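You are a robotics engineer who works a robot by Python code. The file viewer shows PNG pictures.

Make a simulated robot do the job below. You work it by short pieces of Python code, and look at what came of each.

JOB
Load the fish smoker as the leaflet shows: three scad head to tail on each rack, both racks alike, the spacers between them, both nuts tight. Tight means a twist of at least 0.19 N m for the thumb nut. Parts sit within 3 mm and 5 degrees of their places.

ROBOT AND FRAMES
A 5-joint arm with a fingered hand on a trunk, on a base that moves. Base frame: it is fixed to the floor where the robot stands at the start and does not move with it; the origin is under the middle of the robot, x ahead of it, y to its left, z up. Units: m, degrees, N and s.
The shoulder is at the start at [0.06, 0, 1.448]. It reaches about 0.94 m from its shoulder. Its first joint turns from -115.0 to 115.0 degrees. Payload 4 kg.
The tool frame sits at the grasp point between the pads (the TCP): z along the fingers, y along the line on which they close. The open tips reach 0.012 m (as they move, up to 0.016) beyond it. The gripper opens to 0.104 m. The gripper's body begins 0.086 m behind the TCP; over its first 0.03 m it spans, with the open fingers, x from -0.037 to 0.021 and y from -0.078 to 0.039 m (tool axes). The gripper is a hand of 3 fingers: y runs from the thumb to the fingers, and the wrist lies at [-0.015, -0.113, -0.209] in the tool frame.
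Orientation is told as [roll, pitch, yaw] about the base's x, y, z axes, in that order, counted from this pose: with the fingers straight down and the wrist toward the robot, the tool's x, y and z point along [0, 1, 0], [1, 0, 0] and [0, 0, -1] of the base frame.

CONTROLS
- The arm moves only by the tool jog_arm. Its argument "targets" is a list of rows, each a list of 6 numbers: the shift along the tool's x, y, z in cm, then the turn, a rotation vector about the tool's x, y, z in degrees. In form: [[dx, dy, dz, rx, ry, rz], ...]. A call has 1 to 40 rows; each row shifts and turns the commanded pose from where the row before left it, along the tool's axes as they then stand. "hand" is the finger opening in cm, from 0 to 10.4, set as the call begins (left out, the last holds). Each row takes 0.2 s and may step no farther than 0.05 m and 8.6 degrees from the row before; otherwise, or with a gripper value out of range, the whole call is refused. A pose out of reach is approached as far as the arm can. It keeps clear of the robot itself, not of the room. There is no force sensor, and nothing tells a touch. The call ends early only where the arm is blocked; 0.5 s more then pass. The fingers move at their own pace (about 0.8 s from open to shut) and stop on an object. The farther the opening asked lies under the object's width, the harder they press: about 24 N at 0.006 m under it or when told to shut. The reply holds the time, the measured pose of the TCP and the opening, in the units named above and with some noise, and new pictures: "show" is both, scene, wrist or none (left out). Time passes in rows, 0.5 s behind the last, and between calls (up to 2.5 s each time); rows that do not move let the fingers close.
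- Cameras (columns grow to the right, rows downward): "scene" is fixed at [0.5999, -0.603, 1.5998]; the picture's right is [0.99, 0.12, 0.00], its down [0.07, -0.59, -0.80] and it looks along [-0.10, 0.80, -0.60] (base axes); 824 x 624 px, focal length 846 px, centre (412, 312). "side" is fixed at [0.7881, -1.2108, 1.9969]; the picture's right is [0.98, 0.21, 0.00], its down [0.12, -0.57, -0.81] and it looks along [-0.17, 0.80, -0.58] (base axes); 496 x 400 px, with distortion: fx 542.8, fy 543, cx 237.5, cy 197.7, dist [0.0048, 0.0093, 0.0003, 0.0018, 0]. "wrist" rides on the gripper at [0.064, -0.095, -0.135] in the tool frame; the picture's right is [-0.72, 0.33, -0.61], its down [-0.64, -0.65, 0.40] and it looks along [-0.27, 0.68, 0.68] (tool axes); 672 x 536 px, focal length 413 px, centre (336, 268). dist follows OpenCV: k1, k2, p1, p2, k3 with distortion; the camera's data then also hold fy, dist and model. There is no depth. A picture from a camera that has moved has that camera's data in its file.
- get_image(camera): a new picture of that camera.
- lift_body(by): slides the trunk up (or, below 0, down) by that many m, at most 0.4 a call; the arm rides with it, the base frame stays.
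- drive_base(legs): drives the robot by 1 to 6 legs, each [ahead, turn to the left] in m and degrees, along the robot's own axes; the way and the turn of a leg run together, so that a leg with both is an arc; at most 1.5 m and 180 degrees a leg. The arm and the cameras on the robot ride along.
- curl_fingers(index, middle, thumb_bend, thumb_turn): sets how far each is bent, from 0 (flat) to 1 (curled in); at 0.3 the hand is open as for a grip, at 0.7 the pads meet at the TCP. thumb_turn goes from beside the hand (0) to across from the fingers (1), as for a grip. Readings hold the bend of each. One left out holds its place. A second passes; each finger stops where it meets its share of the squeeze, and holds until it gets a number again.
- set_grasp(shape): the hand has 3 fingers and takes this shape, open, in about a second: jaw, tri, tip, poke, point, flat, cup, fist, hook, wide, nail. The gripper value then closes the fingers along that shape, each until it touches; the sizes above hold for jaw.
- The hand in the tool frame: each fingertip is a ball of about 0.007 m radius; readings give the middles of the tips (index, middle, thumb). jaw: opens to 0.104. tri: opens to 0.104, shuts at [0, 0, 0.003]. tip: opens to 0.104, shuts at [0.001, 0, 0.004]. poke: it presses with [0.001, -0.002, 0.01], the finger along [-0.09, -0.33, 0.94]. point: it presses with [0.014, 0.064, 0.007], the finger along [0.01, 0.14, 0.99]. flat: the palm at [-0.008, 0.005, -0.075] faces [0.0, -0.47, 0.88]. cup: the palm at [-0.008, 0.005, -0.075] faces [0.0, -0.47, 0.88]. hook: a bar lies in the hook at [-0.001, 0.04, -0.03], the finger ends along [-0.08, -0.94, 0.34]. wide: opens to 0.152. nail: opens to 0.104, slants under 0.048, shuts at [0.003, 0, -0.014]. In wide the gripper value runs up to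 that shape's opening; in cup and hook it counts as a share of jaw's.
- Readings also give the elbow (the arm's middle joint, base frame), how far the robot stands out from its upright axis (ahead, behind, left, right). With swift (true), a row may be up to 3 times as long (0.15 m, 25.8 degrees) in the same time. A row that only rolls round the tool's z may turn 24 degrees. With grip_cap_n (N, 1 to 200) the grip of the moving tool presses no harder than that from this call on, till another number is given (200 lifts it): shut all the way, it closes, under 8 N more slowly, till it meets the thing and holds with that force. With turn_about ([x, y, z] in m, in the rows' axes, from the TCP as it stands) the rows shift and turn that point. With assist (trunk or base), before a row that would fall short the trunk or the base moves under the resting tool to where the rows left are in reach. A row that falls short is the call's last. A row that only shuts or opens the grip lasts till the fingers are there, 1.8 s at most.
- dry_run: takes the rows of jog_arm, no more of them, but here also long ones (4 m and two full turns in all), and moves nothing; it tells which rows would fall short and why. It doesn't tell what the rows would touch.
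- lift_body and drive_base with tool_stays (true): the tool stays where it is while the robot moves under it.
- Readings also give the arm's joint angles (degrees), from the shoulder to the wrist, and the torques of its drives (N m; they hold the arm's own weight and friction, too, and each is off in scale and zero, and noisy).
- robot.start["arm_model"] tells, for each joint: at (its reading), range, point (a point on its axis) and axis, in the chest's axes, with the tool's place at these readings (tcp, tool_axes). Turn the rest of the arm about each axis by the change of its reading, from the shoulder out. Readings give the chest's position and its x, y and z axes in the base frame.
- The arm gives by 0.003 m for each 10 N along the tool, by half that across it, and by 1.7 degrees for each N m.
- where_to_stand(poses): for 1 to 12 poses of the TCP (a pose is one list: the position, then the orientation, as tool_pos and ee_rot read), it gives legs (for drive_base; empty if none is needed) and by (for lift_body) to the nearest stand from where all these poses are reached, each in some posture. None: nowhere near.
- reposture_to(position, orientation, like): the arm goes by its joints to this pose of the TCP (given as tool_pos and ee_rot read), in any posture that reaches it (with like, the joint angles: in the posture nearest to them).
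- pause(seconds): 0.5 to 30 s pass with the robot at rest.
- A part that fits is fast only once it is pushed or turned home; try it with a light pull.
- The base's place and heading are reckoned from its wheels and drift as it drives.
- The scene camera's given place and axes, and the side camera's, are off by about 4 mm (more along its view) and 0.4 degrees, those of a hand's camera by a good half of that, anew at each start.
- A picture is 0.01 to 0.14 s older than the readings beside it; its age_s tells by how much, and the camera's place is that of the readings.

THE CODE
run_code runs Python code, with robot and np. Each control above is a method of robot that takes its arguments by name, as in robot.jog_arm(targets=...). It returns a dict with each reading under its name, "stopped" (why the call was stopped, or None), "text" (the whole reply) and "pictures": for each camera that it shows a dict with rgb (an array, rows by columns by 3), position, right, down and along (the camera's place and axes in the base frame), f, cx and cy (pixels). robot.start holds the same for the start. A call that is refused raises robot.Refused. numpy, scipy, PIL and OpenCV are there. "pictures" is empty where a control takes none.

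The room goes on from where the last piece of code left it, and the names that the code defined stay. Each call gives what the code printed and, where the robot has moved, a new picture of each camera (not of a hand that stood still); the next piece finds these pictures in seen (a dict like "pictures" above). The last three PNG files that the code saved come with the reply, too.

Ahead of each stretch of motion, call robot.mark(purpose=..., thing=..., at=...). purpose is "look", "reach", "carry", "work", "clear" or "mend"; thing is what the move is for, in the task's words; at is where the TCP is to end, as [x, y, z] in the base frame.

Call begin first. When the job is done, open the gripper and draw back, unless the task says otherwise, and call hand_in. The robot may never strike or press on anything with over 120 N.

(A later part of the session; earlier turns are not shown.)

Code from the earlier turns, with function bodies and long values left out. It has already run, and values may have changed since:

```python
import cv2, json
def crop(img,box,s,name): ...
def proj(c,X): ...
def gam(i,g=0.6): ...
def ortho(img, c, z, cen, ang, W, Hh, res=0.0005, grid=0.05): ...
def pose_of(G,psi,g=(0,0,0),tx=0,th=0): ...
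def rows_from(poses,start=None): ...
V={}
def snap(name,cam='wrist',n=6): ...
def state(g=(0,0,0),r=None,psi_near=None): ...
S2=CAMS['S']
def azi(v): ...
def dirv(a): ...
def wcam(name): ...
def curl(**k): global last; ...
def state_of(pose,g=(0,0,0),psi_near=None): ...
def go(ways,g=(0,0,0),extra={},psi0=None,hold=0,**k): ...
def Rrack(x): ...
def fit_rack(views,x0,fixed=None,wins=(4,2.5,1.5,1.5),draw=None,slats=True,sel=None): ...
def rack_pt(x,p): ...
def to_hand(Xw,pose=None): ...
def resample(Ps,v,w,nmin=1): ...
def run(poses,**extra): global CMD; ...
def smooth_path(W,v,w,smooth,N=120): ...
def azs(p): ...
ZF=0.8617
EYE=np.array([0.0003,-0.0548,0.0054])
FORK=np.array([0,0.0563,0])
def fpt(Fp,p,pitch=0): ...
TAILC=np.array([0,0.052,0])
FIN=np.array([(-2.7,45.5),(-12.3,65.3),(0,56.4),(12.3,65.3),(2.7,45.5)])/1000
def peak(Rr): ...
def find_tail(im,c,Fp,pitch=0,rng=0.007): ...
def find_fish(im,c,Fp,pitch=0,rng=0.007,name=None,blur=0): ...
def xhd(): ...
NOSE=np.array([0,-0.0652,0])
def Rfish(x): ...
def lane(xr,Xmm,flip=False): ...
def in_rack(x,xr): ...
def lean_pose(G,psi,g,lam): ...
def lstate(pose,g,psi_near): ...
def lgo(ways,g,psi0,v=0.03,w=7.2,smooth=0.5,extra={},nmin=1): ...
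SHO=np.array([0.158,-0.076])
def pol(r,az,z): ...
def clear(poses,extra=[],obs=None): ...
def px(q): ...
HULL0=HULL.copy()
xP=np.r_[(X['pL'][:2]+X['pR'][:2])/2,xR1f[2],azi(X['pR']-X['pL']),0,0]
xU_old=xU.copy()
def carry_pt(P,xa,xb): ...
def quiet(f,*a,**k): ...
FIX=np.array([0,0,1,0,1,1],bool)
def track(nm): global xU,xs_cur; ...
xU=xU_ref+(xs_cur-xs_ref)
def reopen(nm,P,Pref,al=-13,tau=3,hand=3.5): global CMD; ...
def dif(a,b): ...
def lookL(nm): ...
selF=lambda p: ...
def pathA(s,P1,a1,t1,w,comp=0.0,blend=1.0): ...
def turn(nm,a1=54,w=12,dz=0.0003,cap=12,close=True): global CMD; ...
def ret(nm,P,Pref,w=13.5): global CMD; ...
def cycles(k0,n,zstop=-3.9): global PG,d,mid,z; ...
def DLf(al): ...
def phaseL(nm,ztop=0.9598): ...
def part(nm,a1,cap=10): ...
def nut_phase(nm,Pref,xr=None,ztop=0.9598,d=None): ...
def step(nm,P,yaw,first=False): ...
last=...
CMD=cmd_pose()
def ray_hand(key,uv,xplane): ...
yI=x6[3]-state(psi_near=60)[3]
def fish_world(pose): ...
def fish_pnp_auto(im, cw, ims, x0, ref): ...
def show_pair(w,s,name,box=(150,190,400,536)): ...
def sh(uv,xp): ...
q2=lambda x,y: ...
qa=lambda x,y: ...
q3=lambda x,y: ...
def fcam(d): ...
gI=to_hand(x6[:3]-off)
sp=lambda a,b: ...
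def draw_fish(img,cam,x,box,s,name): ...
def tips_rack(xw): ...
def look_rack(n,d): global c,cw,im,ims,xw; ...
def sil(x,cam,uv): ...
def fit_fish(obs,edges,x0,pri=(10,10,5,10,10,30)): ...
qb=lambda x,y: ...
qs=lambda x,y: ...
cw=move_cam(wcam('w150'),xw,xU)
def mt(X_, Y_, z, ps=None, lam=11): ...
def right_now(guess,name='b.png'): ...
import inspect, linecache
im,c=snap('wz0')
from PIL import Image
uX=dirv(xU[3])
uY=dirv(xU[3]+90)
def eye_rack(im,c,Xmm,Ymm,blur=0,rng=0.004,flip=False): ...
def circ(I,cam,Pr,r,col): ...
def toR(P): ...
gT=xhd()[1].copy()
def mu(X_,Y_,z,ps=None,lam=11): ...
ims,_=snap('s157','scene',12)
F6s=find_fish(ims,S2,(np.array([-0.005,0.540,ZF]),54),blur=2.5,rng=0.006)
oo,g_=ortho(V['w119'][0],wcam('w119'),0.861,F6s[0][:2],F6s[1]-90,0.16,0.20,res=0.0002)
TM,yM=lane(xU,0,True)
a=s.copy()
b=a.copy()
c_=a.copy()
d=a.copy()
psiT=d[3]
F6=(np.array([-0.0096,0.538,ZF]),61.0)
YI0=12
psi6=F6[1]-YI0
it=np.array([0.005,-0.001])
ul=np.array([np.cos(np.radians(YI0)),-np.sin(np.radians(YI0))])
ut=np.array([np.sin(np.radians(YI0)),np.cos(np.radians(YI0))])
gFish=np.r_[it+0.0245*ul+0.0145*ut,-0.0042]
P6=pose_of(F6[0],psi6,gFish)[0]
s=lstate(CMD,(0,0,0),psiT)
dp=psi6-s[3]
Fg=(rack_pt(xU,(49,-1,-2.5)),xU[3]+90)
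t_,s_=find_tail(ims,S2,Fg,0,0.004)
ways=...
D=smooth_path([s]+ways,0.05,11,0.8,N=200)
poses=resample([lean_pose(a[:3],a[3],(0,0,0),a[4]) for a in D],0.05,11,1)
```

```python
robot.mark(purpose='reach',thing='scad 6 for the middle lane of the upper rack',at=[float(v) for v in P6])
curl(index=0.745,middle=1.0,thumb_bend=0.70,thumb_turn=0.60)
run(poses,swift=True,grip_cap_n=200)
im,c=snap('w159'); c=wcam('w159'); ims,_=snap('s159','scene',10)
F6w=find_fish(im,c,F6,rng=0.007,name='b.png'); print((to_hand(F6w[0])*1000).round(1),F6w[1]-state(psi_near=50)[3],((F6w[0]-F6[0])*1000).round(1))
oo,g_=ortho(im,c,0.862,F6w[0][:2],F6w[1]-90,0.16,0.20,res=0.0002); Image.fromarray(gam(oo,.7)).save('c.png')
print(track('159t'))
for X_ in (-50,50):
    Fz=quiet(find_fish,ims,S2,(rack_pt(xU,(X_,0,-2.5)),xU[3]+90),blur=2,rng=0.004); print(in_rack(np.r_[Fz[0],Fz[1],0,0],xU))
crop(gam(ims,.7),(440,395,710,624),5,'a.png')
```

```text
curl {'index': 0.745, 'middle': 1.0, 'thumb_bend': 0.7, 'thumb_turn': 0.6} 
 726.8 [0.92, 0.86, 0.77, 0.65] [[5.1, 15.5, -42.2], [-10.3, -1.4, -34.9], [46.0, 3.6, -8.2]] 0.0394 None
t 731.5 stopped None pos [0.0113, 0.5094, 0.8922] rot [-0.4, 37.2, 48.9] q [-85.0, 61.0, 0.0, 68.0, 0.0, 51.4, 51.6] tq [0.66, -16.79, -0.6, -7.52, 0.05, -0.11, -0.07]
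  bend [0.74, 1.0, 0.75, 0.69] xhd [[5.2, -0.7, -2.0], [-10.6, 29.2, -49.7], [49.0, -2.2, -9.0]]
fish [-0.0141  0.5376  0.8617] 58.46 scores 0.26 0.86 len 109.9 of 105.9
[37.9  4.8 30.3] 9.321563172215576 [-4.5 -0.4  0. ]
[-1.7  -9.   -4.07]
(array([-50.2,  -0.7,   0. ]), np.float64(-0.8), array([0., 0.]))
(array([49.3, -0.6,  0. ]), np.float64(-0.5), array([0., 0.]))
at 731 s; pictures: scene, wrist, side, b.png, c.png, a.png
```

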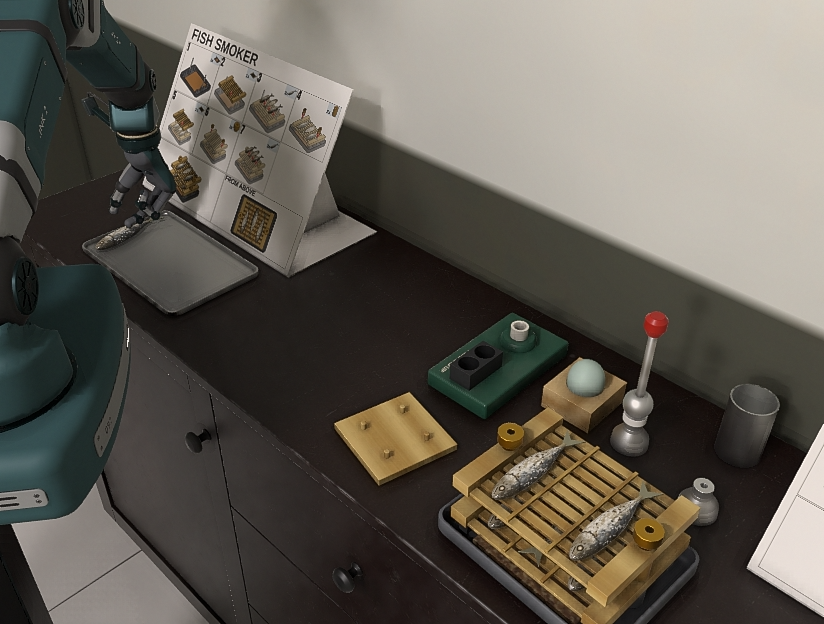

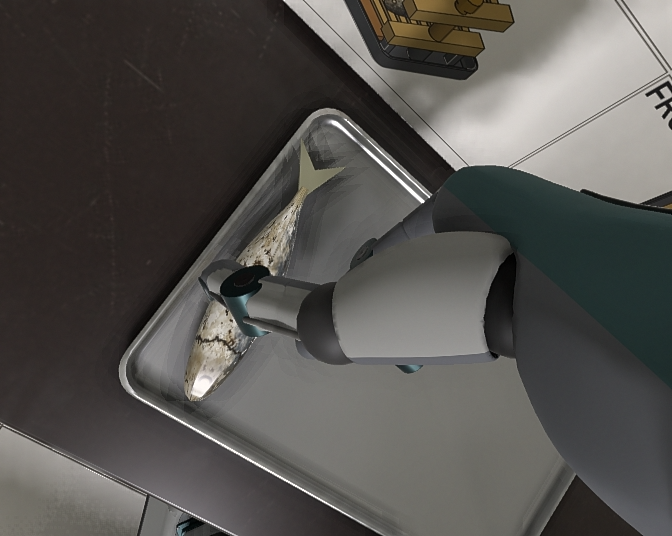

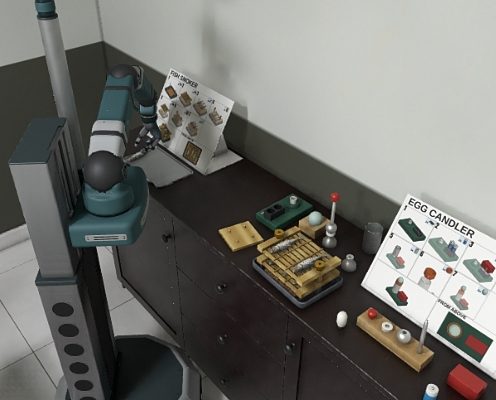

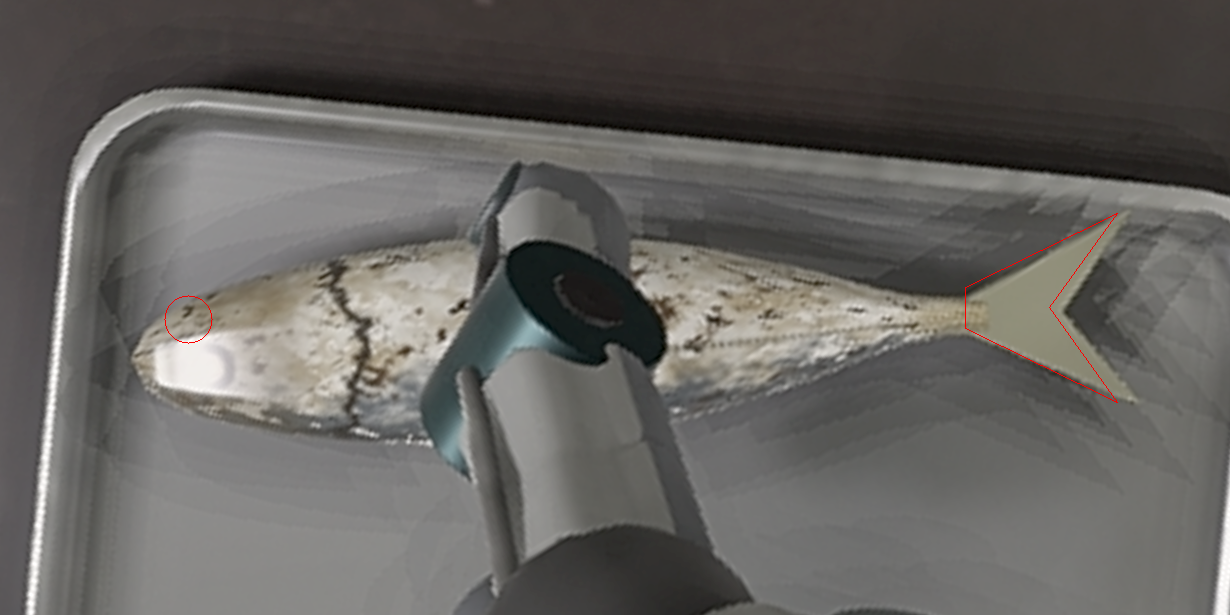

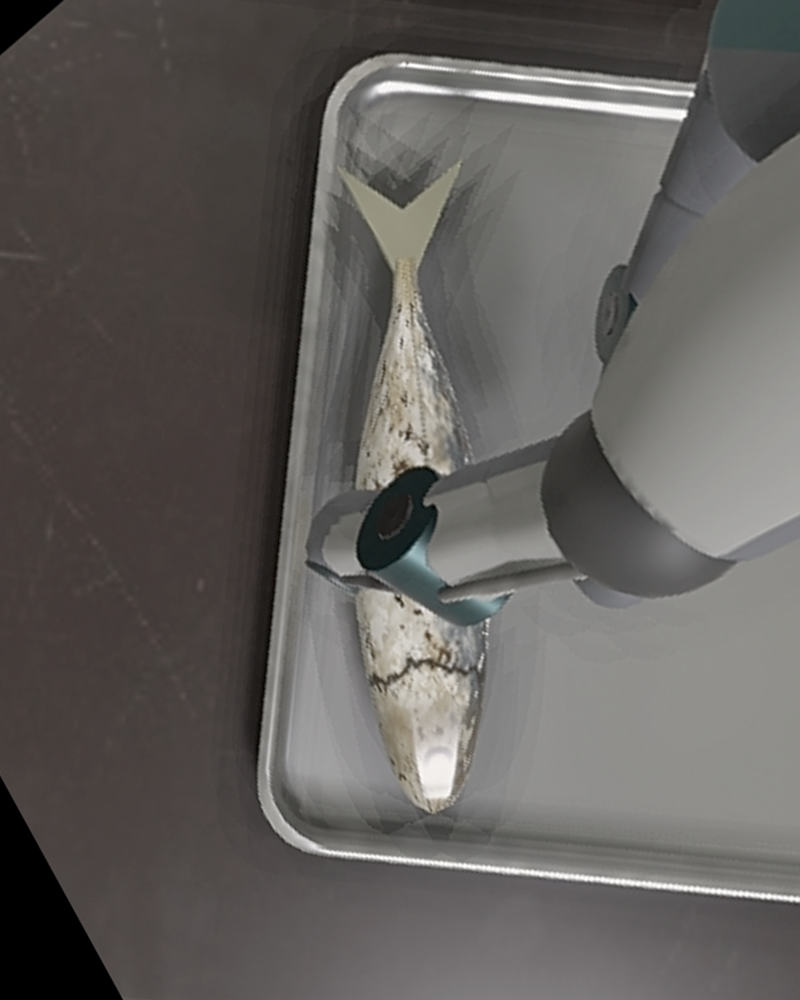

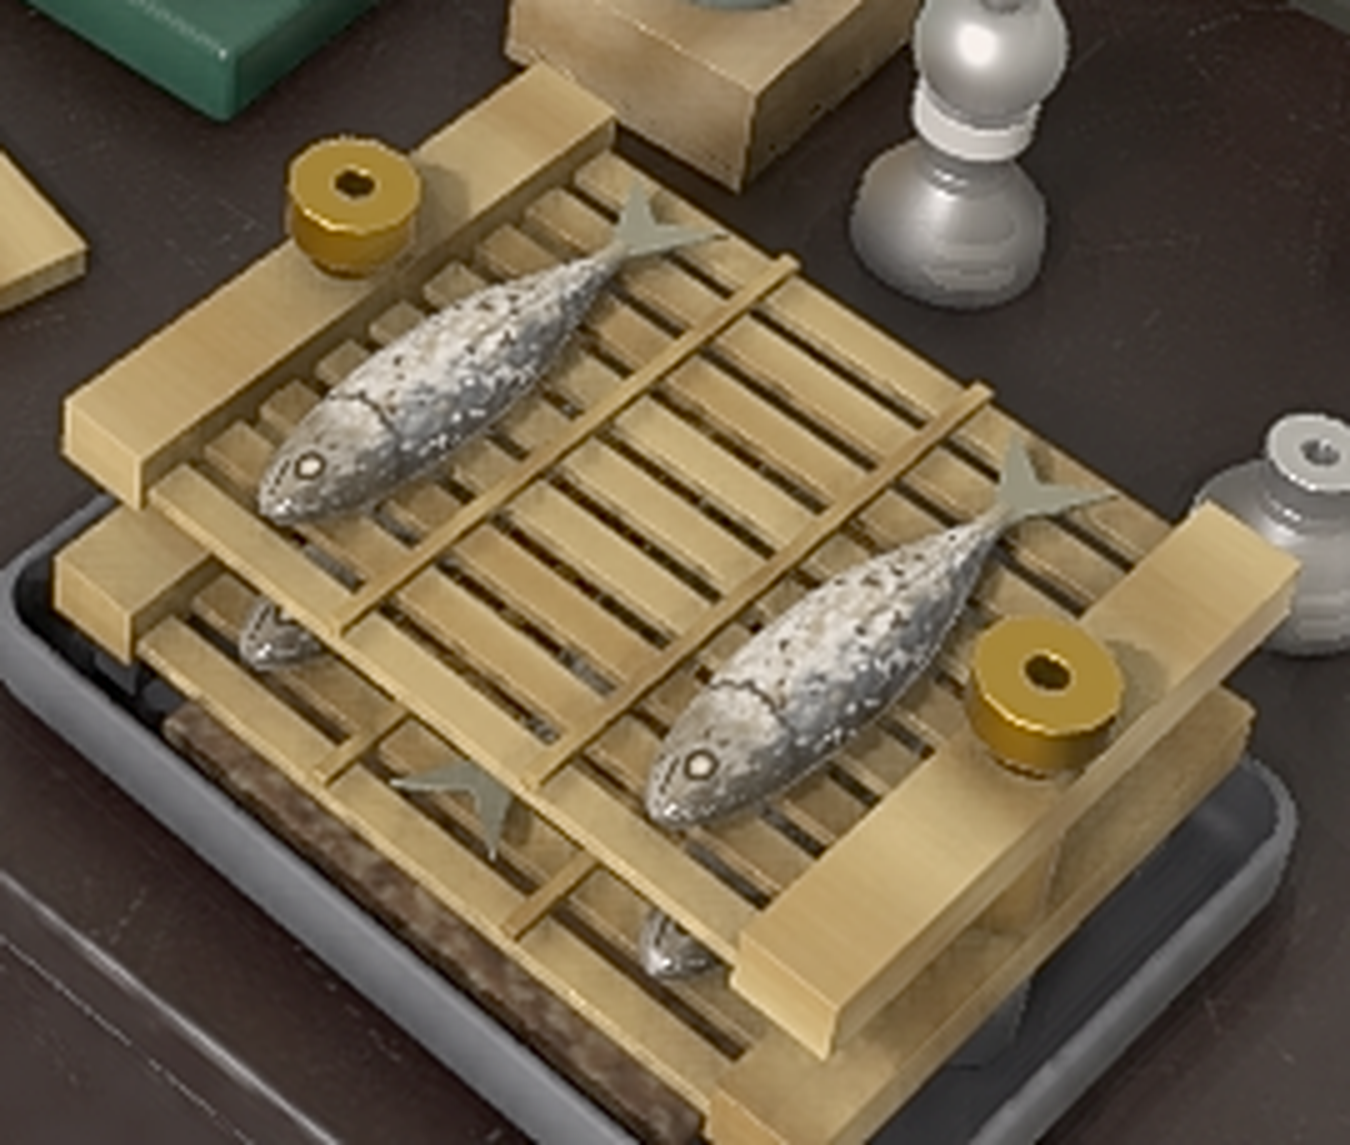

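```python
def from_b(Fp,x,y): return Fp[0]+(x-615)*0.00013*dirv(Fp[1])+(307.5-y)*0.00013*dirv(Fp[1]+90)
nose=from_b(F6w,132,360); fork=from_b(F6w,1066,310); yw=azi(fork-nose); print(NOSE,FORK,np.linalg.norm(fork-nose))
F6w=((nose-NOSE[1]*dirv(yw)+fork-FORK[1]*dirv(yw))/2,yw); print(F6w,(to_hand(F6w[0])*1000).round(1),yw-state(psi_near=50)[3])
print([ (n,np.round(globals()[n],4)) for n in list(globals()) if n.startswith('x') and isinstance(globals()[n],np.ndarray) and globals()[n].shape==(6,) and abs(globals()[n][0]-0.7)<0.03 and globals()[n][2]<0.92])
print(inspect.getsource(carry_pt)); print(xU_old)
```

```text
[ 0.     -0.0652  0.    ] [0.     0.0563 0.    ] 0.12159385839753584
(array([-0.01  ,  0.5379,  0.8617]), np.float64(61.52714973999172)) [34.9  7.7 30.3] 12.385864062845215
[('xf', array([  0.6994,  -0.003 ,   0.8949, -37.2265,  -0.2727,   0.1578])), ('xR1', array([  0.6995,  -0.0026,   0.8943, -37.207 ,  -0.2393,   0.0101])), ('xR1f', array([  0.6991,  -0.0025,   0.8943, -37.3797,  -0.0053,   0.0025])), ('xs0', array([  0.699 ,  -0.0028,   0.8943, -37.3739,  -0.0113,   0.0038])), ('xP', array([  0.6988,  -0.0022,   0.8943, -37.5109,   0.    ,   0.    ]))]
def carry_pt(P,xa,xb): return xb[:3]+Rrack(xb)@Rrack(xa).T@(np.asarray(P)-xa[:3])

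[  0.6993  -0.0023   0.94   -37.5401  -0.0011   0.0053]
at 731 s; pictures: none, as the robot has not moved
```

```python
xLo=xP.copy(); xLo[:3]=carry_pt(xP[:3],xU_old,xU); xLo[3]=xP[3]+xU[3]-xU_old[3]; print(xLo, ((xLo[:3]-xU[:3])@Rrack(xU)*1000).round(1))
ims,_=snap('s160','scene',24)
def over(img,cam,xs,box,s,name,rack=None):
    O=np.array(Image.fromarray(np.uint8(gam(img,.6))).crop(box).resize(((box[2]-box[0])*s,(box[3]-box[1])*s),Image.LANCZOS))
    pp=lambda P:(np.array(proj(cam,P))-box[:2])*s-.5
    for x in xs:
        Rf_=Rfish(x)
        for y,a in ((-64.5,1.5),(-62,4),(-55,6.7)):
            cv2.polylines(O,[np.round([pp(x[:3]+Rf_@np.array([a*np.cos(k),y,0.675*a*np.sin(k)])*1e-3) for k in np.linspace(0,6.283,24)]).astype(np.int32)],True,(255,0,0),1)
        cv2.polylines(O,[np.round([pp(x[:3]+Rf_@np.r_[q,0]) for q in FIN]).astype(np.int32)],True,(255,0,0),1)
        cv2.circle(O,tuple(np.round(pp(x[:3]+Rf_@EYE)).astype(int).tolist()),3,(0,255,0),-1)
    if rack is not None:
        for sx in (-1,1): cv2.polylines(O,[np.round([pp(rack_pt(rack,(sx*a,b,0))) for a,b in[(76.5,-60),(76.5,-76),(98.5,-76),(98.5,-60)]]).astype(np.int32)],False,(0,255,255),1)
        cv2.polylines(O,[np.round([pp(rack_pt(rack,(a,-73.5,-11))) for a in (-70,70)]).astype(np.int32)],False,(0,255,255),1)
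    Image.fromarray(O).save(name)
def fx(xr,X_,flip): P,y=lane(xr,X_,flip); return np.r_[P,y,0,0]
over(ims,S2,[fx(xLo,-50,0),fx(xLo,0,1),fx(xLo,50,0),fx(xU,-50,0),fx(xU,50,0)],(470,470,610,624),9,'a.png',xLo)
```

```text
[  0.6968  -0.0069   0.8943 -40.4091   0.       0.    ] [ -0.4  -0.2 -45.7]
at 731 s; pictures: a.png
```

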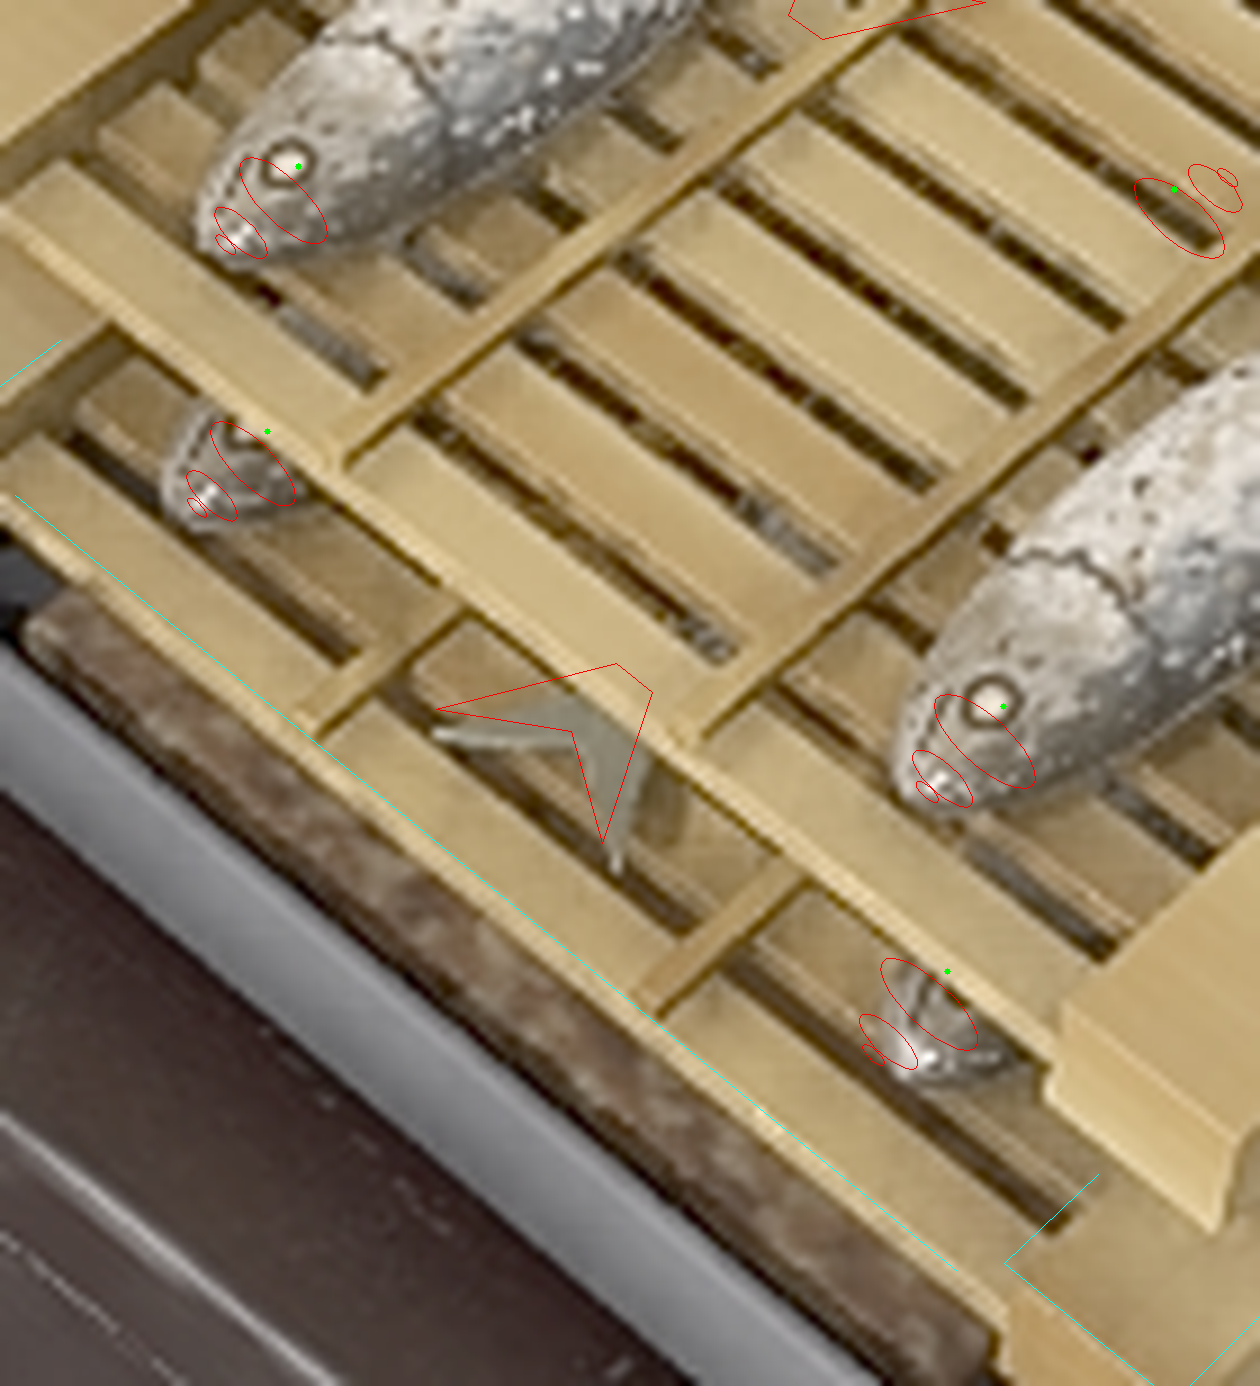

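```python
ks_=[k for k in V if k.startswith('s')]
print([(k,round(V[k][3]['time_s'])) for k in ks_])
print([(k,round(V[k][3]['time_s'])) for k in V if k.startswith('w')])
```

```text
[('s2', 17), ('s4', 20), ('s5', 22), ('s6', 29), ('s8', 34), ('s9', 36), ('s10', 38), ('s12', 48), ('s13', 51), ('s14', 55), ('s16', 60), ('s17', 62), ('s18', 63), ('s19', 68), ('s20', 69), ('s21', 69), ('s22', 70), ('s23', 72), ('s24', 74), ('s25', 78), ('s26', 83), ('s28', 91), ('s30', 95), ('s31', 101), ('s33', 103), ('s34', 111), ('s37', 115), ('s43', 125), ('s44', 132), ('s45', 134), ('s46', 134), ('s46b', 134), ('s47', 144), ('s51', 155), ('s52', 156), ('s53', 157), ('s55', 159), ('s56', 160), ('s57', 162), ('s58', 164), ('s59', 165), ('s60', 167), ('s61', 168), ('s62', 168), ('s63', 174), ('s64', 176), ('s65', 179), ('s66', 181), ('s67', 183), ('s68', 184), ('s69', 186), ('s70', 191), ('s71', 194), ('s72', 197), ('s74', 199), ('s75', 205), ('s76', 208), ('s77', 210), ('s78', 214), ('s79', 217), ('s80', 218), ('s81', 223), ('s82', 224), ('s83', 225), ('s84', 226), ('s85', 228), ('s86', 229), ('s87', 234), ('s88', 237), ('s89', 240), ('s90', 241), ('s91', 242), ('s92', 243), ('s93', 244), ('s94', 244), ('s95', 245), ('s96', 249), ('s97', 252), ('s98', 255), ('s99', 256), ('s100', 261), ('s101', 265), ('sn0', 274), ('sn1', 282), ('sn2', 291), ('sn3', 299), ('sn4', 308), ('sn5', 316), ('sn6', 325), ('sn7', 334), ('sn8', 343), ('sn9', 351), ('sn10_0', 354), ('sn10_1', 356), ('sn10_2', 357), ('sn10_3', 359), ('sn10', 363), ('sn11_0', 366), ('sn11_1', 368), ('sn11_2', 369), ('sn11_3', 371), ('sn11', 375), ('sn12_0', 377), ('sn12_1', 379), ('sn12_2', 381), ('sn12_3', 382), ('sn12', 386), ('sn13_0', 389), ('sn13_1', 390), ('sn13_2', 392), ('sn13_3', 394), ('sn13', 398), ('sn14_0', 400), ('sn14_1',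 402), ('sn14_2', 404), ('st0', 405), ('st1', 408), ('st2', 410), ('st3', 411), ('st4', 411), ('st5', 415), ('st6', 416), ('st7', 418), ('st8', 419), ('st9', 421), ('st10', 422), ('st11', 424), ('st12', 427), ('st13', 429), ('st14', 430), ('st15', 434), ('st16', 438), ('st17', 439), ('st18', 440), ('st19', 443), ('st20', 443), ('s102', 467), ('s103', 468), ('s105', 473), ('s106', 474), ('s107', 474), ('s108', 475), ('sL00', 475), ('sL0', 480), ('sL1', 486), ('sL2', 493), ('sL3', 499), ('sL4', 505), ('sL5', 512), ('sL6', 518), ('sL7', 525), ('sL8', 531), ('sL9', 537), ('sL10', 543), ('sL11', 550), ('sL12', 556), ('sL13', 562), ('sL14', 568), ('sL15', 575), ('sL16_0', 577), ('sL16_1', 579), ('sL16_2', 580), ('sL16_3', 581), ('sL16', 584), ('sL17_0', 585), ('sL17_1', 587), ('sL17_2', 588), ('sL17_3', 589), ('sL17_4', 590), ('sL17', 593), ('sL18_0', 594), ('sL18_1', 596), ('sL19', 601), ('sL20', 603), ('sL21', 605), ('sL22', 608), ('sL23', 610), ('sL24', 612), ('sL25', 615), ('sL26', 618), ('sL27', 620), ('sL29', 623), ('s110', 623), ('s111', 623), ('s111t', 623), ('s112', 629), ('s115', 633), ('s118', 641), ('s119', 642), ('s120', 649), ('s121', 650), ('s121t', 650), ('s122', 651), ('s122t', 651), ('s123', 653), ('s124', 660), ('s126', 663), ('s127', 664), ('s129', 667), ('s130', 668), ('s131', 670), ('s134', 674), ('s135', 675), ('s136', 678), ('s137', 681), ('s139', 685), ('s141', 687), ('s143', 690), ('s144', 690), ('s145', 693), ('s146', 694), ('s147', 702), ('s147t', 702), ('s148', 705), ('s149', 706), ('s149t', 706), ('s150', 708), ('s150t', 708), ('s151', 712), ('s152', 713), ('s153', 716), ('s153t', 716), ('s154', 717), ('sz0', 717), ('s155t', 721), ('s155', 721), ('s156', 724), ('s157', 724), ('s158t', 726), ('s158', 726), ('s159', 732), ('s159t', 732), ('s160', 732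)]
[('w1', 9), ('w2', 17), ('w3', 19), ('w4', 20), ('w5', 22), ('w6', 29), ('w7', 30), ('w8', 34), ('w9', 36), ('w11', 44), ('w14', 55), ('w15', 56), ('w16', 60), ('w18', 63), ('w19', 68), ('w20', 69), ('w21', 69), ('w22', 70), ('w23', 72), ('w24', 74), ('w25', 78), ('w26', 83), ('w27', 88), ('w28', 91), ('w29', 94), ('w30', 95), ('w31', 101), ('w32', 102), ('w33', 103), ('w34', 111), ('w35', 112), ('w36', 114), ('w37', 115), ('w38', 117), ('w39', 118), ('w40', 121), ('w41', 122), ('w42', 124), ('w43', 125), ('w44', 132), ('w45', 134), ('w46', 134), ('w47', 144), ('w48', 145), ('w49', 146), ('w50', 147), ('w51', 155), ('w52', 156), ('w53', 157), ('w54', 158), ('w55', 159), ('w56', 160), ('w57', 162), ('w58', 164), ('w59', 165), ('w60', 167), ('w63', 174), ('w64', 176), ('w65', 179), ('w66', 181), ('w67', 183), ('w68', 184), ('w69', 186), ('w70', 191), ('w71', 194), ('w72', 197), ('w73', 198), ('w74', 199), ('w75', 205), ('w78', 214), ('w79', 217), ('w80', 218), ('w81', 223), ('w82', 224), ('w83', 225), ('w84', 226), ('w85', 228), ('w86', 229), ('w87', 234), ('w88', 237), ('w89', 240), ('w90', 241), ('w91', 242), ('w92', 243), ('w93', 244), ('w94', 244), ('w95', 245), ('w96', 249), ('w97', 252), ('w98', 255), ('w99', 256), ('w100', 261), ('w101', 265), ('wn0', 274), ('wn1', 282), ('wn2', 291), ('wn3', 299), ('wn4', 308), ('wn5', 316), ('wn6', 325), ('wn7', 334), ('wn8', 343), ('wn9', 351), ('wn10_0', 354), ('wn10_1', 356), ('wn10_2', 357), ('wn10_3', 359), ('wn10', 363), ('wn11_0', 366), ('wn11_1', 368), ('wn11_2', 369), ('wn11_3', 371), ('wn11', 375), ('wn12_0', 377), ('wn12_1', 379), ('wn12_2', 381), ('wn12_3', 382), ('wn12', 386), ('wn13_0', 389), ('wn13_1', 390), ('wn13_2', 392), ('wn13_3', 394), ('wn13', 398), ('wn14_0', 400), ('wn14_1', 402), ('wn14_2', 404), ('wt1',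 408), ('wt2', 410), ('wt3', 411), ('wt6', 416), ('wt7', 418), ('wt8', 419), ('wt9', 421), ('wt10', 422), ('wt11', 424), ('wt12', 427), ('wt13', 429), ('wt14', 430), ('wt15', 434), ('wt16', 438), ('wt17', 439), ('wt18', 440), ('wt19', 443), ('wt20', 443), ('w102', 467), ('w103', 468), ('w104', 470), ('w105', 473), ('w106', 474), ('w107', 474), ('w108', 475), ('wL0', 480), ('wL1', 486), ('wL2', 493), ('wL3', 499), ('wL4', 505), ('wL5', 512), ('wL6', 518), ('wL7', 525), ('wL8', 531), ('wL9', 537), ('wL10', 543), ('wL11', 550), ('wL12', 556), ('wL13', 562), ('wL14', 568), ('wL15', 575), ('wL16_0', 577), ('wL16_1', 579), ('wL16_2', 580), ('wL16_3', 581), ('wL16', 584), ('wL17_0', 585), ('wL17_1', 587), ('wL17_2', 588), ('wL17_3', 589), ('wL17_4', 590), ('wL17', 593), ('wL18_0', 594), ('wL18_1', 596), ('wL19', 601), ('wL20', 603), ('wL21', 605), ('wL22', 608), ('wL23', 610), ('wL24', 612), ('wL25', 615), ('wL26', 618), ('wL27', 620), ('wL28', 621), ('wL29', 623), ('w112', 629), ('w113', 631), ('w114', 632), ('w115', 633), ('w116', 635), ('w117', 640), ('w118', 641), ('w119', 642), ('w120', 649), ('w121', 650), ('w122', 651), ('w123', 653), ('w124', 660), ('w125', 661), ('w126', 663), ('w127', 664), ('w128', 666), ('w129', 667), ('w130', 668), ('w131', 670), ('w132', 672), ('w133', 673), ('w134', 674), ('w135', 675), ('w136', 678), ('w137', 681), ('w138', 684), ('w139', 685), ('w140', 686), ('w141', 687), ('w142', 688), ('w143', 690), ('w144', 690), ('w145', 693), ('w146', 694), ('w147', 702), ('w148', 705), ('w149', 706), ('w150', 708), ('w151', 712), ('w152', 713), ('w153', 716), ('w154', 717), ('wz0', 717), ('w155', 721), ('w156', 724), ('w158', 726), ('w159', 732)]
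at 731 s; pictures: none, as the robot has not moved
```

```python
i75=V['s75'][0]
x75=quiet(fit_rack,[(i75,S2)],xP,fixed=FIX); print(x75, ((x75-xP)*[1e3,1e3,1e3,1,1,1]).round(2))
for X_,fl in ((-50,0),(0,1),(50,0)):
    P,y=lane(x75,X_,fl); Fz=find_fish(i75,S2,(P,y),blur=2,rng=0.004); print(in_rack(np.r_[Fz[0],Fz[1],0,0],x75))
A_=[]
for img,xr in ((i75,x75),(V['s160'][0],xLo)):
    oo,g_=ortho(img,S2,xr[2]-0.0025,rack_pt(xr,(0,-55,0))[:2],xr[3],0.20,0.07,res=0.00015); oo=gam(oo,.6).copy(); H_,W_=oo.shape[:2]
    for X_ in (-50,0,50): cv2.line(oo,(int(W_/2+X_/0.15),0),(int(W_/2+X_/0.15),H_),(255,0,0),1)
    cv2.line(oo,(0,int(H_/2+10.2/0.15)),(W_,int(H_/2+10.2/0.15)),(255,0,0),1); A_.append(oo)
Image.fromarray(np.vstack(A_)).save('a.png')
```

```text
[  0.6995  -0.0026   0.8943 -37.1388  -0.0041   0.0015] [ 0.72 -0.33 -0.    0.37 -0.    0.  ]
fish [0.6592 0.0286 0.8918] 50.14 scores 0.74 0.9 len 105.6 of 105.9
(array([-51. ,   0.5,   0. ]), np.float64(-2.7), array([0., 0.]))
fish [ 0.699  -0.0022  0.8918] -125.82 scores 0.79 0.92 len 106.3 of 105.9
(array([-0.6, -0.1,  0. ]), np.float64(1.3), array([0., 0.]))
fish [ 0.739  -0.0312  0.8918] 55.44 scores 0.73 0.92 len 105.8 of 105.9
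(array([48.8,  1. ,  0. ]), np.float64(2.6), array([0., 0.]))
at 731 s; pictures: a.png
```

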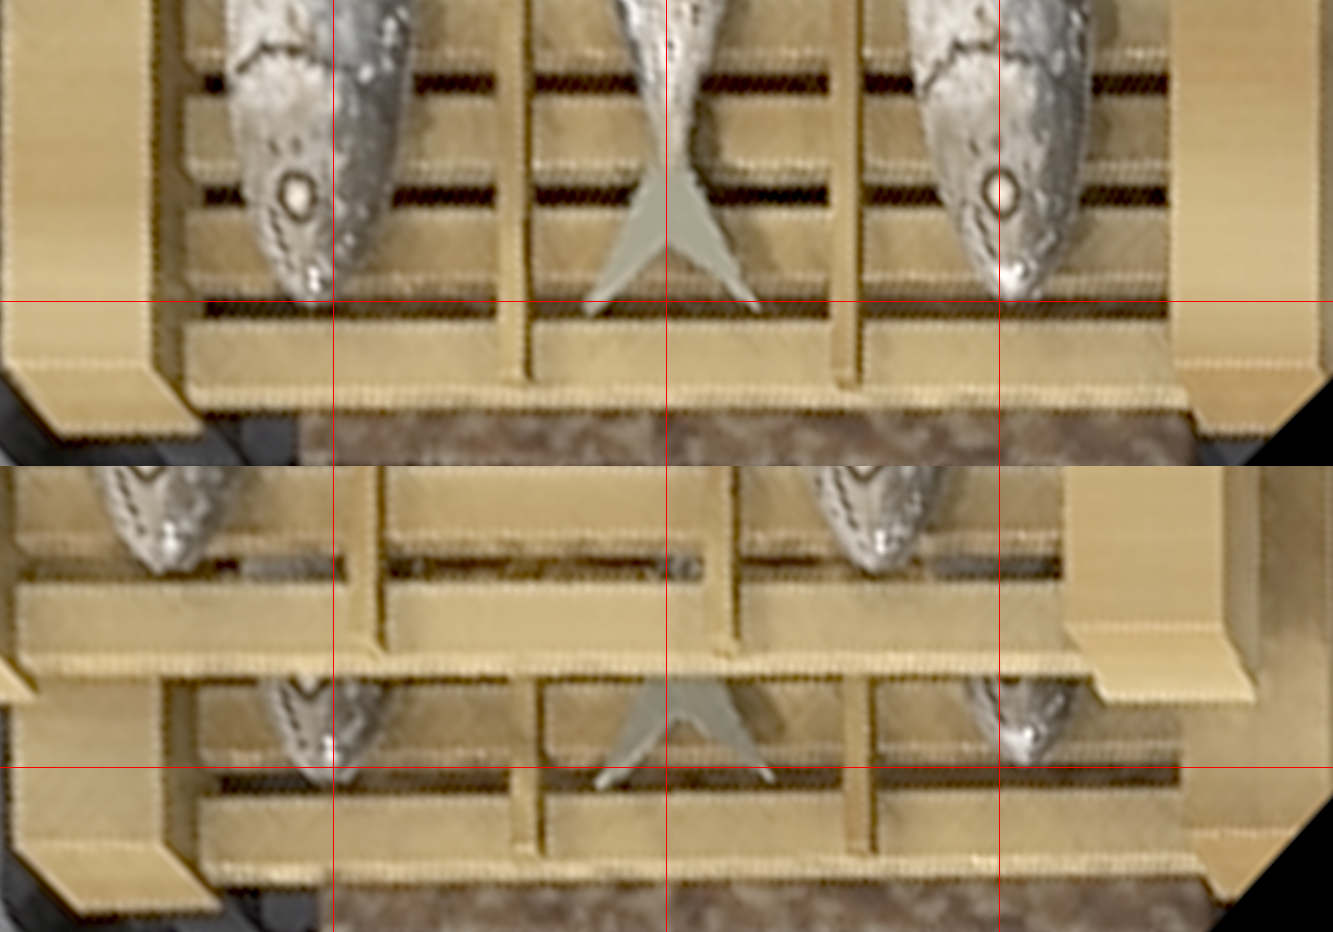

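```python
def rect(img,xr,z=-0.0025): 
    oo,g_=ortho(img,S2,xr[2]+z,rack_pt(xr,(0,-55,0))[:2],xr[3],0.20,0.07,res=0.0001); return oo.astype(np.float32).mean(2)
def sh_(A,B,X0,X1,Y0,Y1,r=45):
    H_,W_=A.shape; x0,x1=int(W_/2+X0*10),int(W_/2+X1*10); y0,y1=int(H_/2-(Y1+55)*10),int(H_/2-(Y0+55)*10)
    T=A[y0:y1,x0:x1]; S=B[y0-r:y1+r,x0-r:x1+r]; i,j,mx=peak(cv2.matchTemplate(S,T,cv2.TM_CCOEFF_NORMED)); return np.array([(i-r)/10,-(j-r)/10,mx]).round(2)
A=rect(i75,x75)
for k,xr in (('s75',x75),('s87',x75),('s96',x75),('s101',x75),('s112',xLo),('s124',xLo),('s146',xLo),('s160',xLo)):
    B=rect(V[k][0],xr)
    dl=sh_(A,B,-32,-15,-83,-62); dr=sh_(A,B,19,36,-83,-62)
    print(k,'div',dl,dr,'| L nose',sh_(A,B,-59,-47,-66,-55),'tail',sh_(A,B,-13,15,-68,-55),'R nose',sh_(A,B,47,59,-66,-55))
tile_=[]
for k,xr in (('s75',x75),('s87',x75),('s101',x75),('s124',xLo),('s160',xLo)):
    oo,g_=ortho(V[k][0],S2,xr[2]-0.0025,rack_pt(xr,(50,-62,0))[:2],xr[3],0.08,0.036,res=0.0001); tile_.append(gam(oo,.6))
Image.fromarray(np.vstack(tile_)).save('a.png')
```

```text
s75 div [-0. -0.  1.] [ 0. -0.  1.] | L nose [-0. -0.  1.] tail [-0.  0.  1.] R nose [ 0. -0.  1.]
s87 div [ 0.   -0.1   0.98] [-0.01 -0.09  0.97] | L nose [ 0.01 -0.06  0.98] tail [ 0.   -0.11  0.97] R nose [ 0.02 -0.03  0.97]
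s96 div [-0.01 -0.1   0.98] [-0.01 -0.09  0.97] | L nose [ 0.02 -0.06  0.98] tail [ 0.01 -0.11  0.97] R nose [ 0.01 -0.03  0.97]
s101 div [-1.73  2.46  0.92] [-1.56  3.48  0.96] | L nose [-1.64  1.95  0.93] tail [-1.36  3.05  0.9 ] R nose [-1.95  4.13  0.93]
s112 div [ 1.53 -1.73  0.95] [ 1.71 -1.38  0.93] | L nose [ 1.74 -2.78  0.81] tail [ 1.79 -1.66  0.89] R nose [ 1.18 -0.65  0.92]
s124 div [ 1.5  -1.82  0.95] [ 1.73 -1.58  0.93] | L nose [ 1.76 -2.76  0.81] tail [ 1.69 -1.87  0.89] R nose [ 1.12 -1.07  0.9 ]
s146 div [ 1.5  -1.82  0.95] [ 1.73 -1.58  0.93] | L nose [ 1.76 -2.76  0.81] tail [ 1.69 -1.87  0.89] R nose [ 1.12 -1.07  0.9 ]
s160 div [ 1.89 -1.22  0.94] [ 2.08 -0.65  0.94] | L nose [ 2.03 -2.24  0.77] tail [ 2.12 -1.06  0.87] R nose [1.5  0.15 0.96]
at 731 s; pictures: a.png
```

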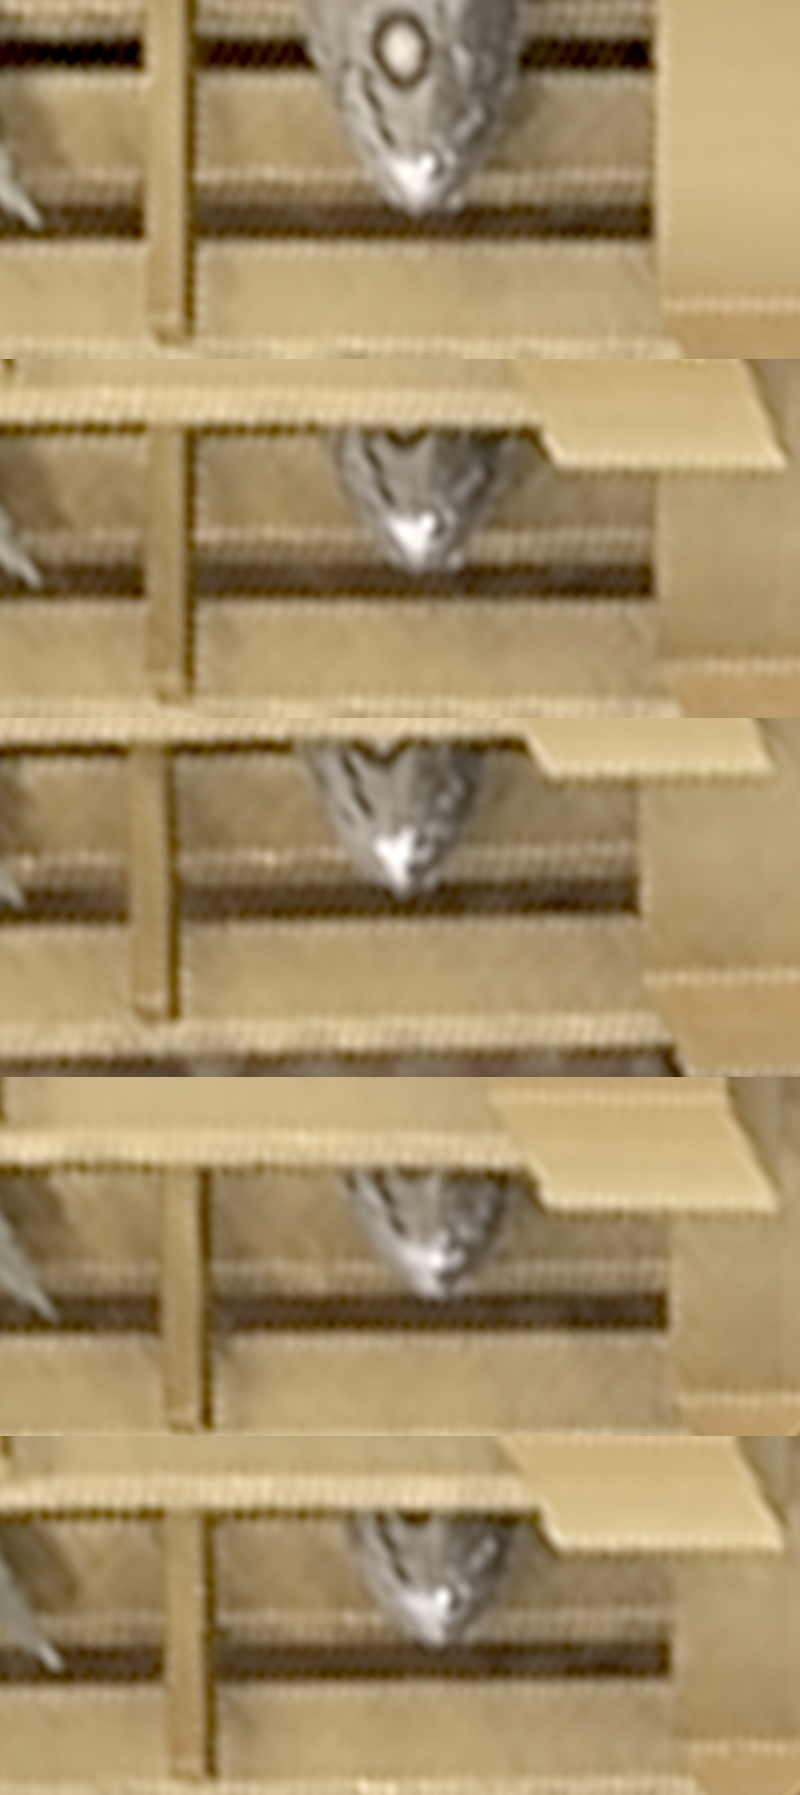

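```python
t=xhd(); YI0=7; psi6=F6w[1]-YI0
ul=np.array([np.cos(np.radians(YI0)),-np.sin(np.radians(YI0))]); ut=np.array([np.sin(np.radians(YI0)),np.cos(np.radians(YI0))])
span=(t[2]-t[0])[:2]@ul; print(span,(t[2]-t[0])[:2]@ut)
gFish=np.r_[t[0,:2]+(span-0.0168)*ul+0.0138*ut,-0.0042]; print(gFish)
s=state_of(CMD,gFish,psi6); m=state(gFish,psi_near=psi6); tt=s[:4].copy(); tt[:2]+=F6w[0][:2]-m[:2]; tt[2]=ZF; tt[3]=psi6+s[3]-m[3]
left=dirv(F6w[1]+90)
a=tt.copy(); a[:3]+=0.003*left+[0,0,0.018]; b=tt.copy(); b[:3]+=0.0027*left+[0,0,0.007]
go([a,b,tt],g=gFish,v=0.006,extra=dict(grip_cap_n=10))
im,c=snap('w161'); c=wcam('w161'); snap('s161','scene')
Fq=find_fish(im,c,F6w,rng=0.006,name='a.png'); print('in hand',(to_hand(Fq[0])*1000).round(1),Fq[1]-state(psi_near=50)[3],'moved',((Fq[0]-F6w[0])*1000).round(1))
crop(gam(im,.8),(150,100,400,480),3,'b.png')
```

```text
0.04365437987434814 0.0038649035127851237
[ 0.0335  0.0097 -0.0042]
t 733.3 stopped None pos [0.0093, 0.5124, 0.8565] rot [0.1, 37.0, 54.2] q [-85.1, 66.2, 0.0, 64.1, 0.0, 49.7, 46.5] tq [0.61, -16.47, -0.34, -6.89, 0.12, -0.35, -0.03]
  bend [0.75, 1.0, 0.75, 0.65] xhd [[4.7, -1.5, -4.8], [-10.6, 29.2, -49.7], [52.8, -7.8, -12.8]]
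  state [-0.0122  0.5399  0.8607 54.1398 -0.0005  0.0799] want [-0.012   0.5394  0.8617 54.3859  0.      0.    ]
fish [-0.0087  0.5355  0.8617] 62.29 scores 0.27 0.87 len 108.5 of 105.9
in hand [28.2  8.1 -5.2] 8.148249075480969 moved [ 1.3 -2.4  0. ]
at 733 s; pictures: scene, wrist, side, a.png, b.png
```

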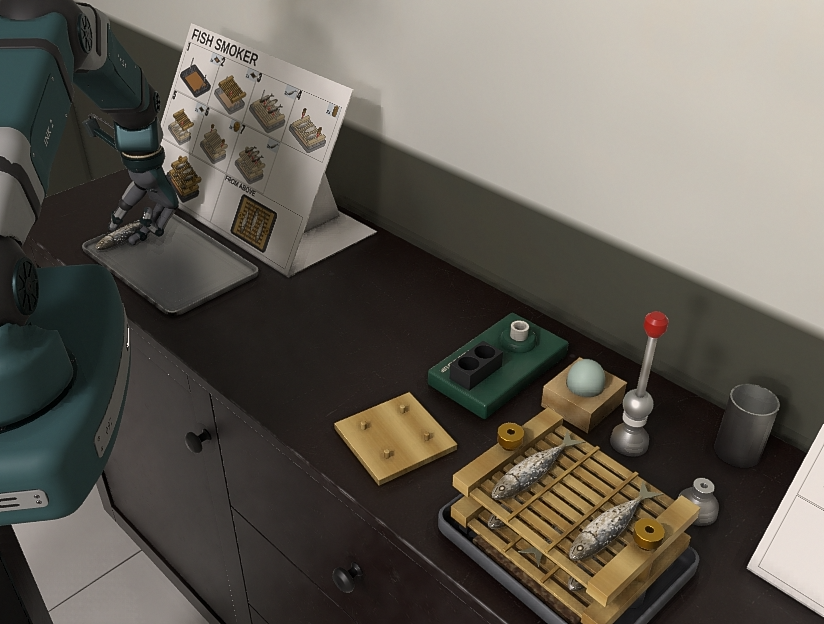

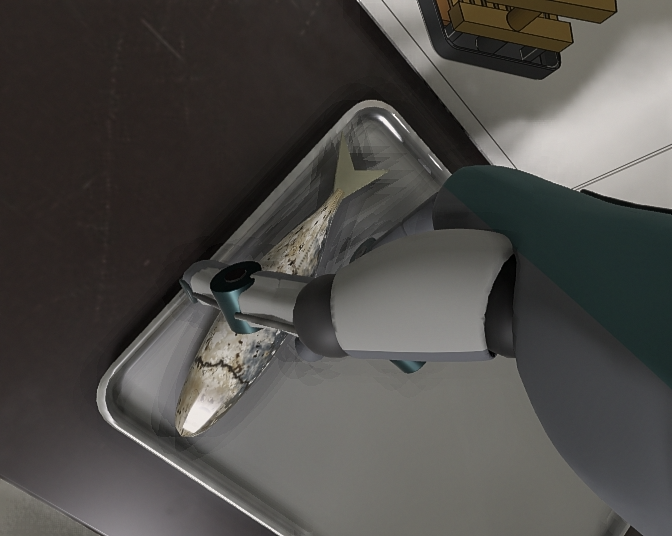

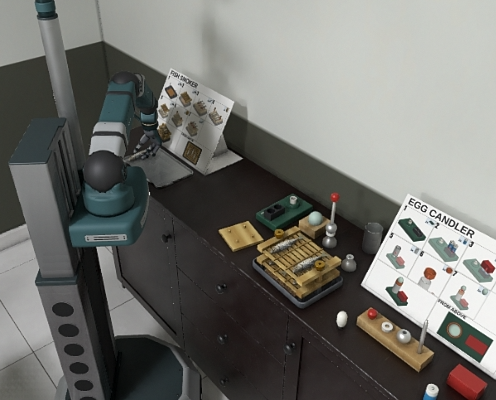

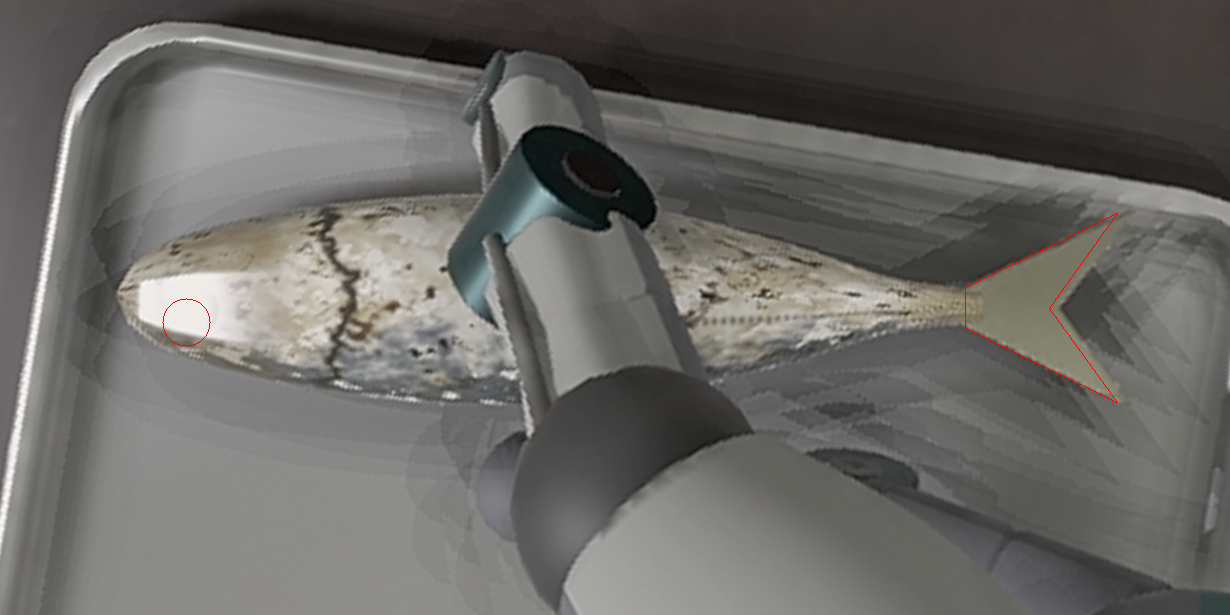

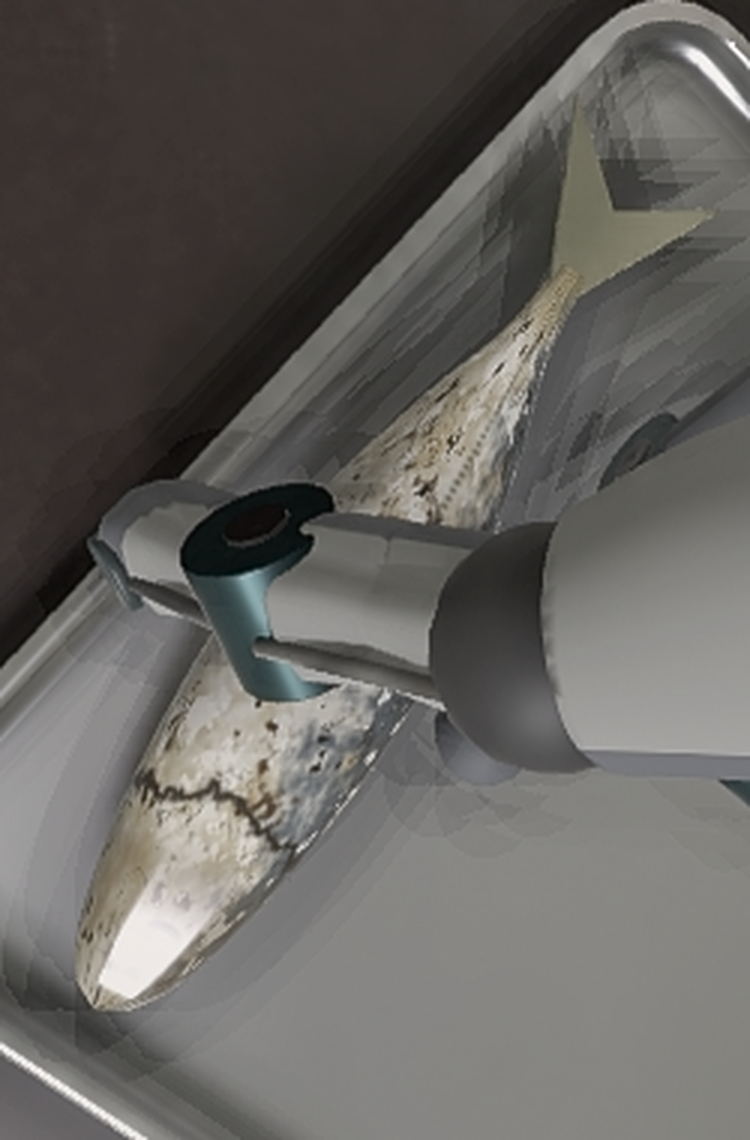

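```python
curl(thumb_bend=0.72,thumb_turn=0.768); print(last['tool_pos'])
im,c=snap('w162'); c=wcam('w162'); snap('s162','scene',10)
crop(gam(im,.8),(150,100,400,480),3,'b.png'); crop(gam(V['s162'][0]),(80,180,200,280),9,'a.png')
```

```text
curl {'thumb_bend': 0.72, 'thumb_turn': 0.768} 
 734.6 [0.74, 1.0, 0.7, 0.8] [[4.5, -0.7, -1.9], [-10.6, 29.2, -49.7], [32.8, -17.7, -12.3]] 0.0196 None
[0.0101, 0.5139, 0.8591]
at 735 s; pictures: scene, wrist, side, b.png, a.png
```

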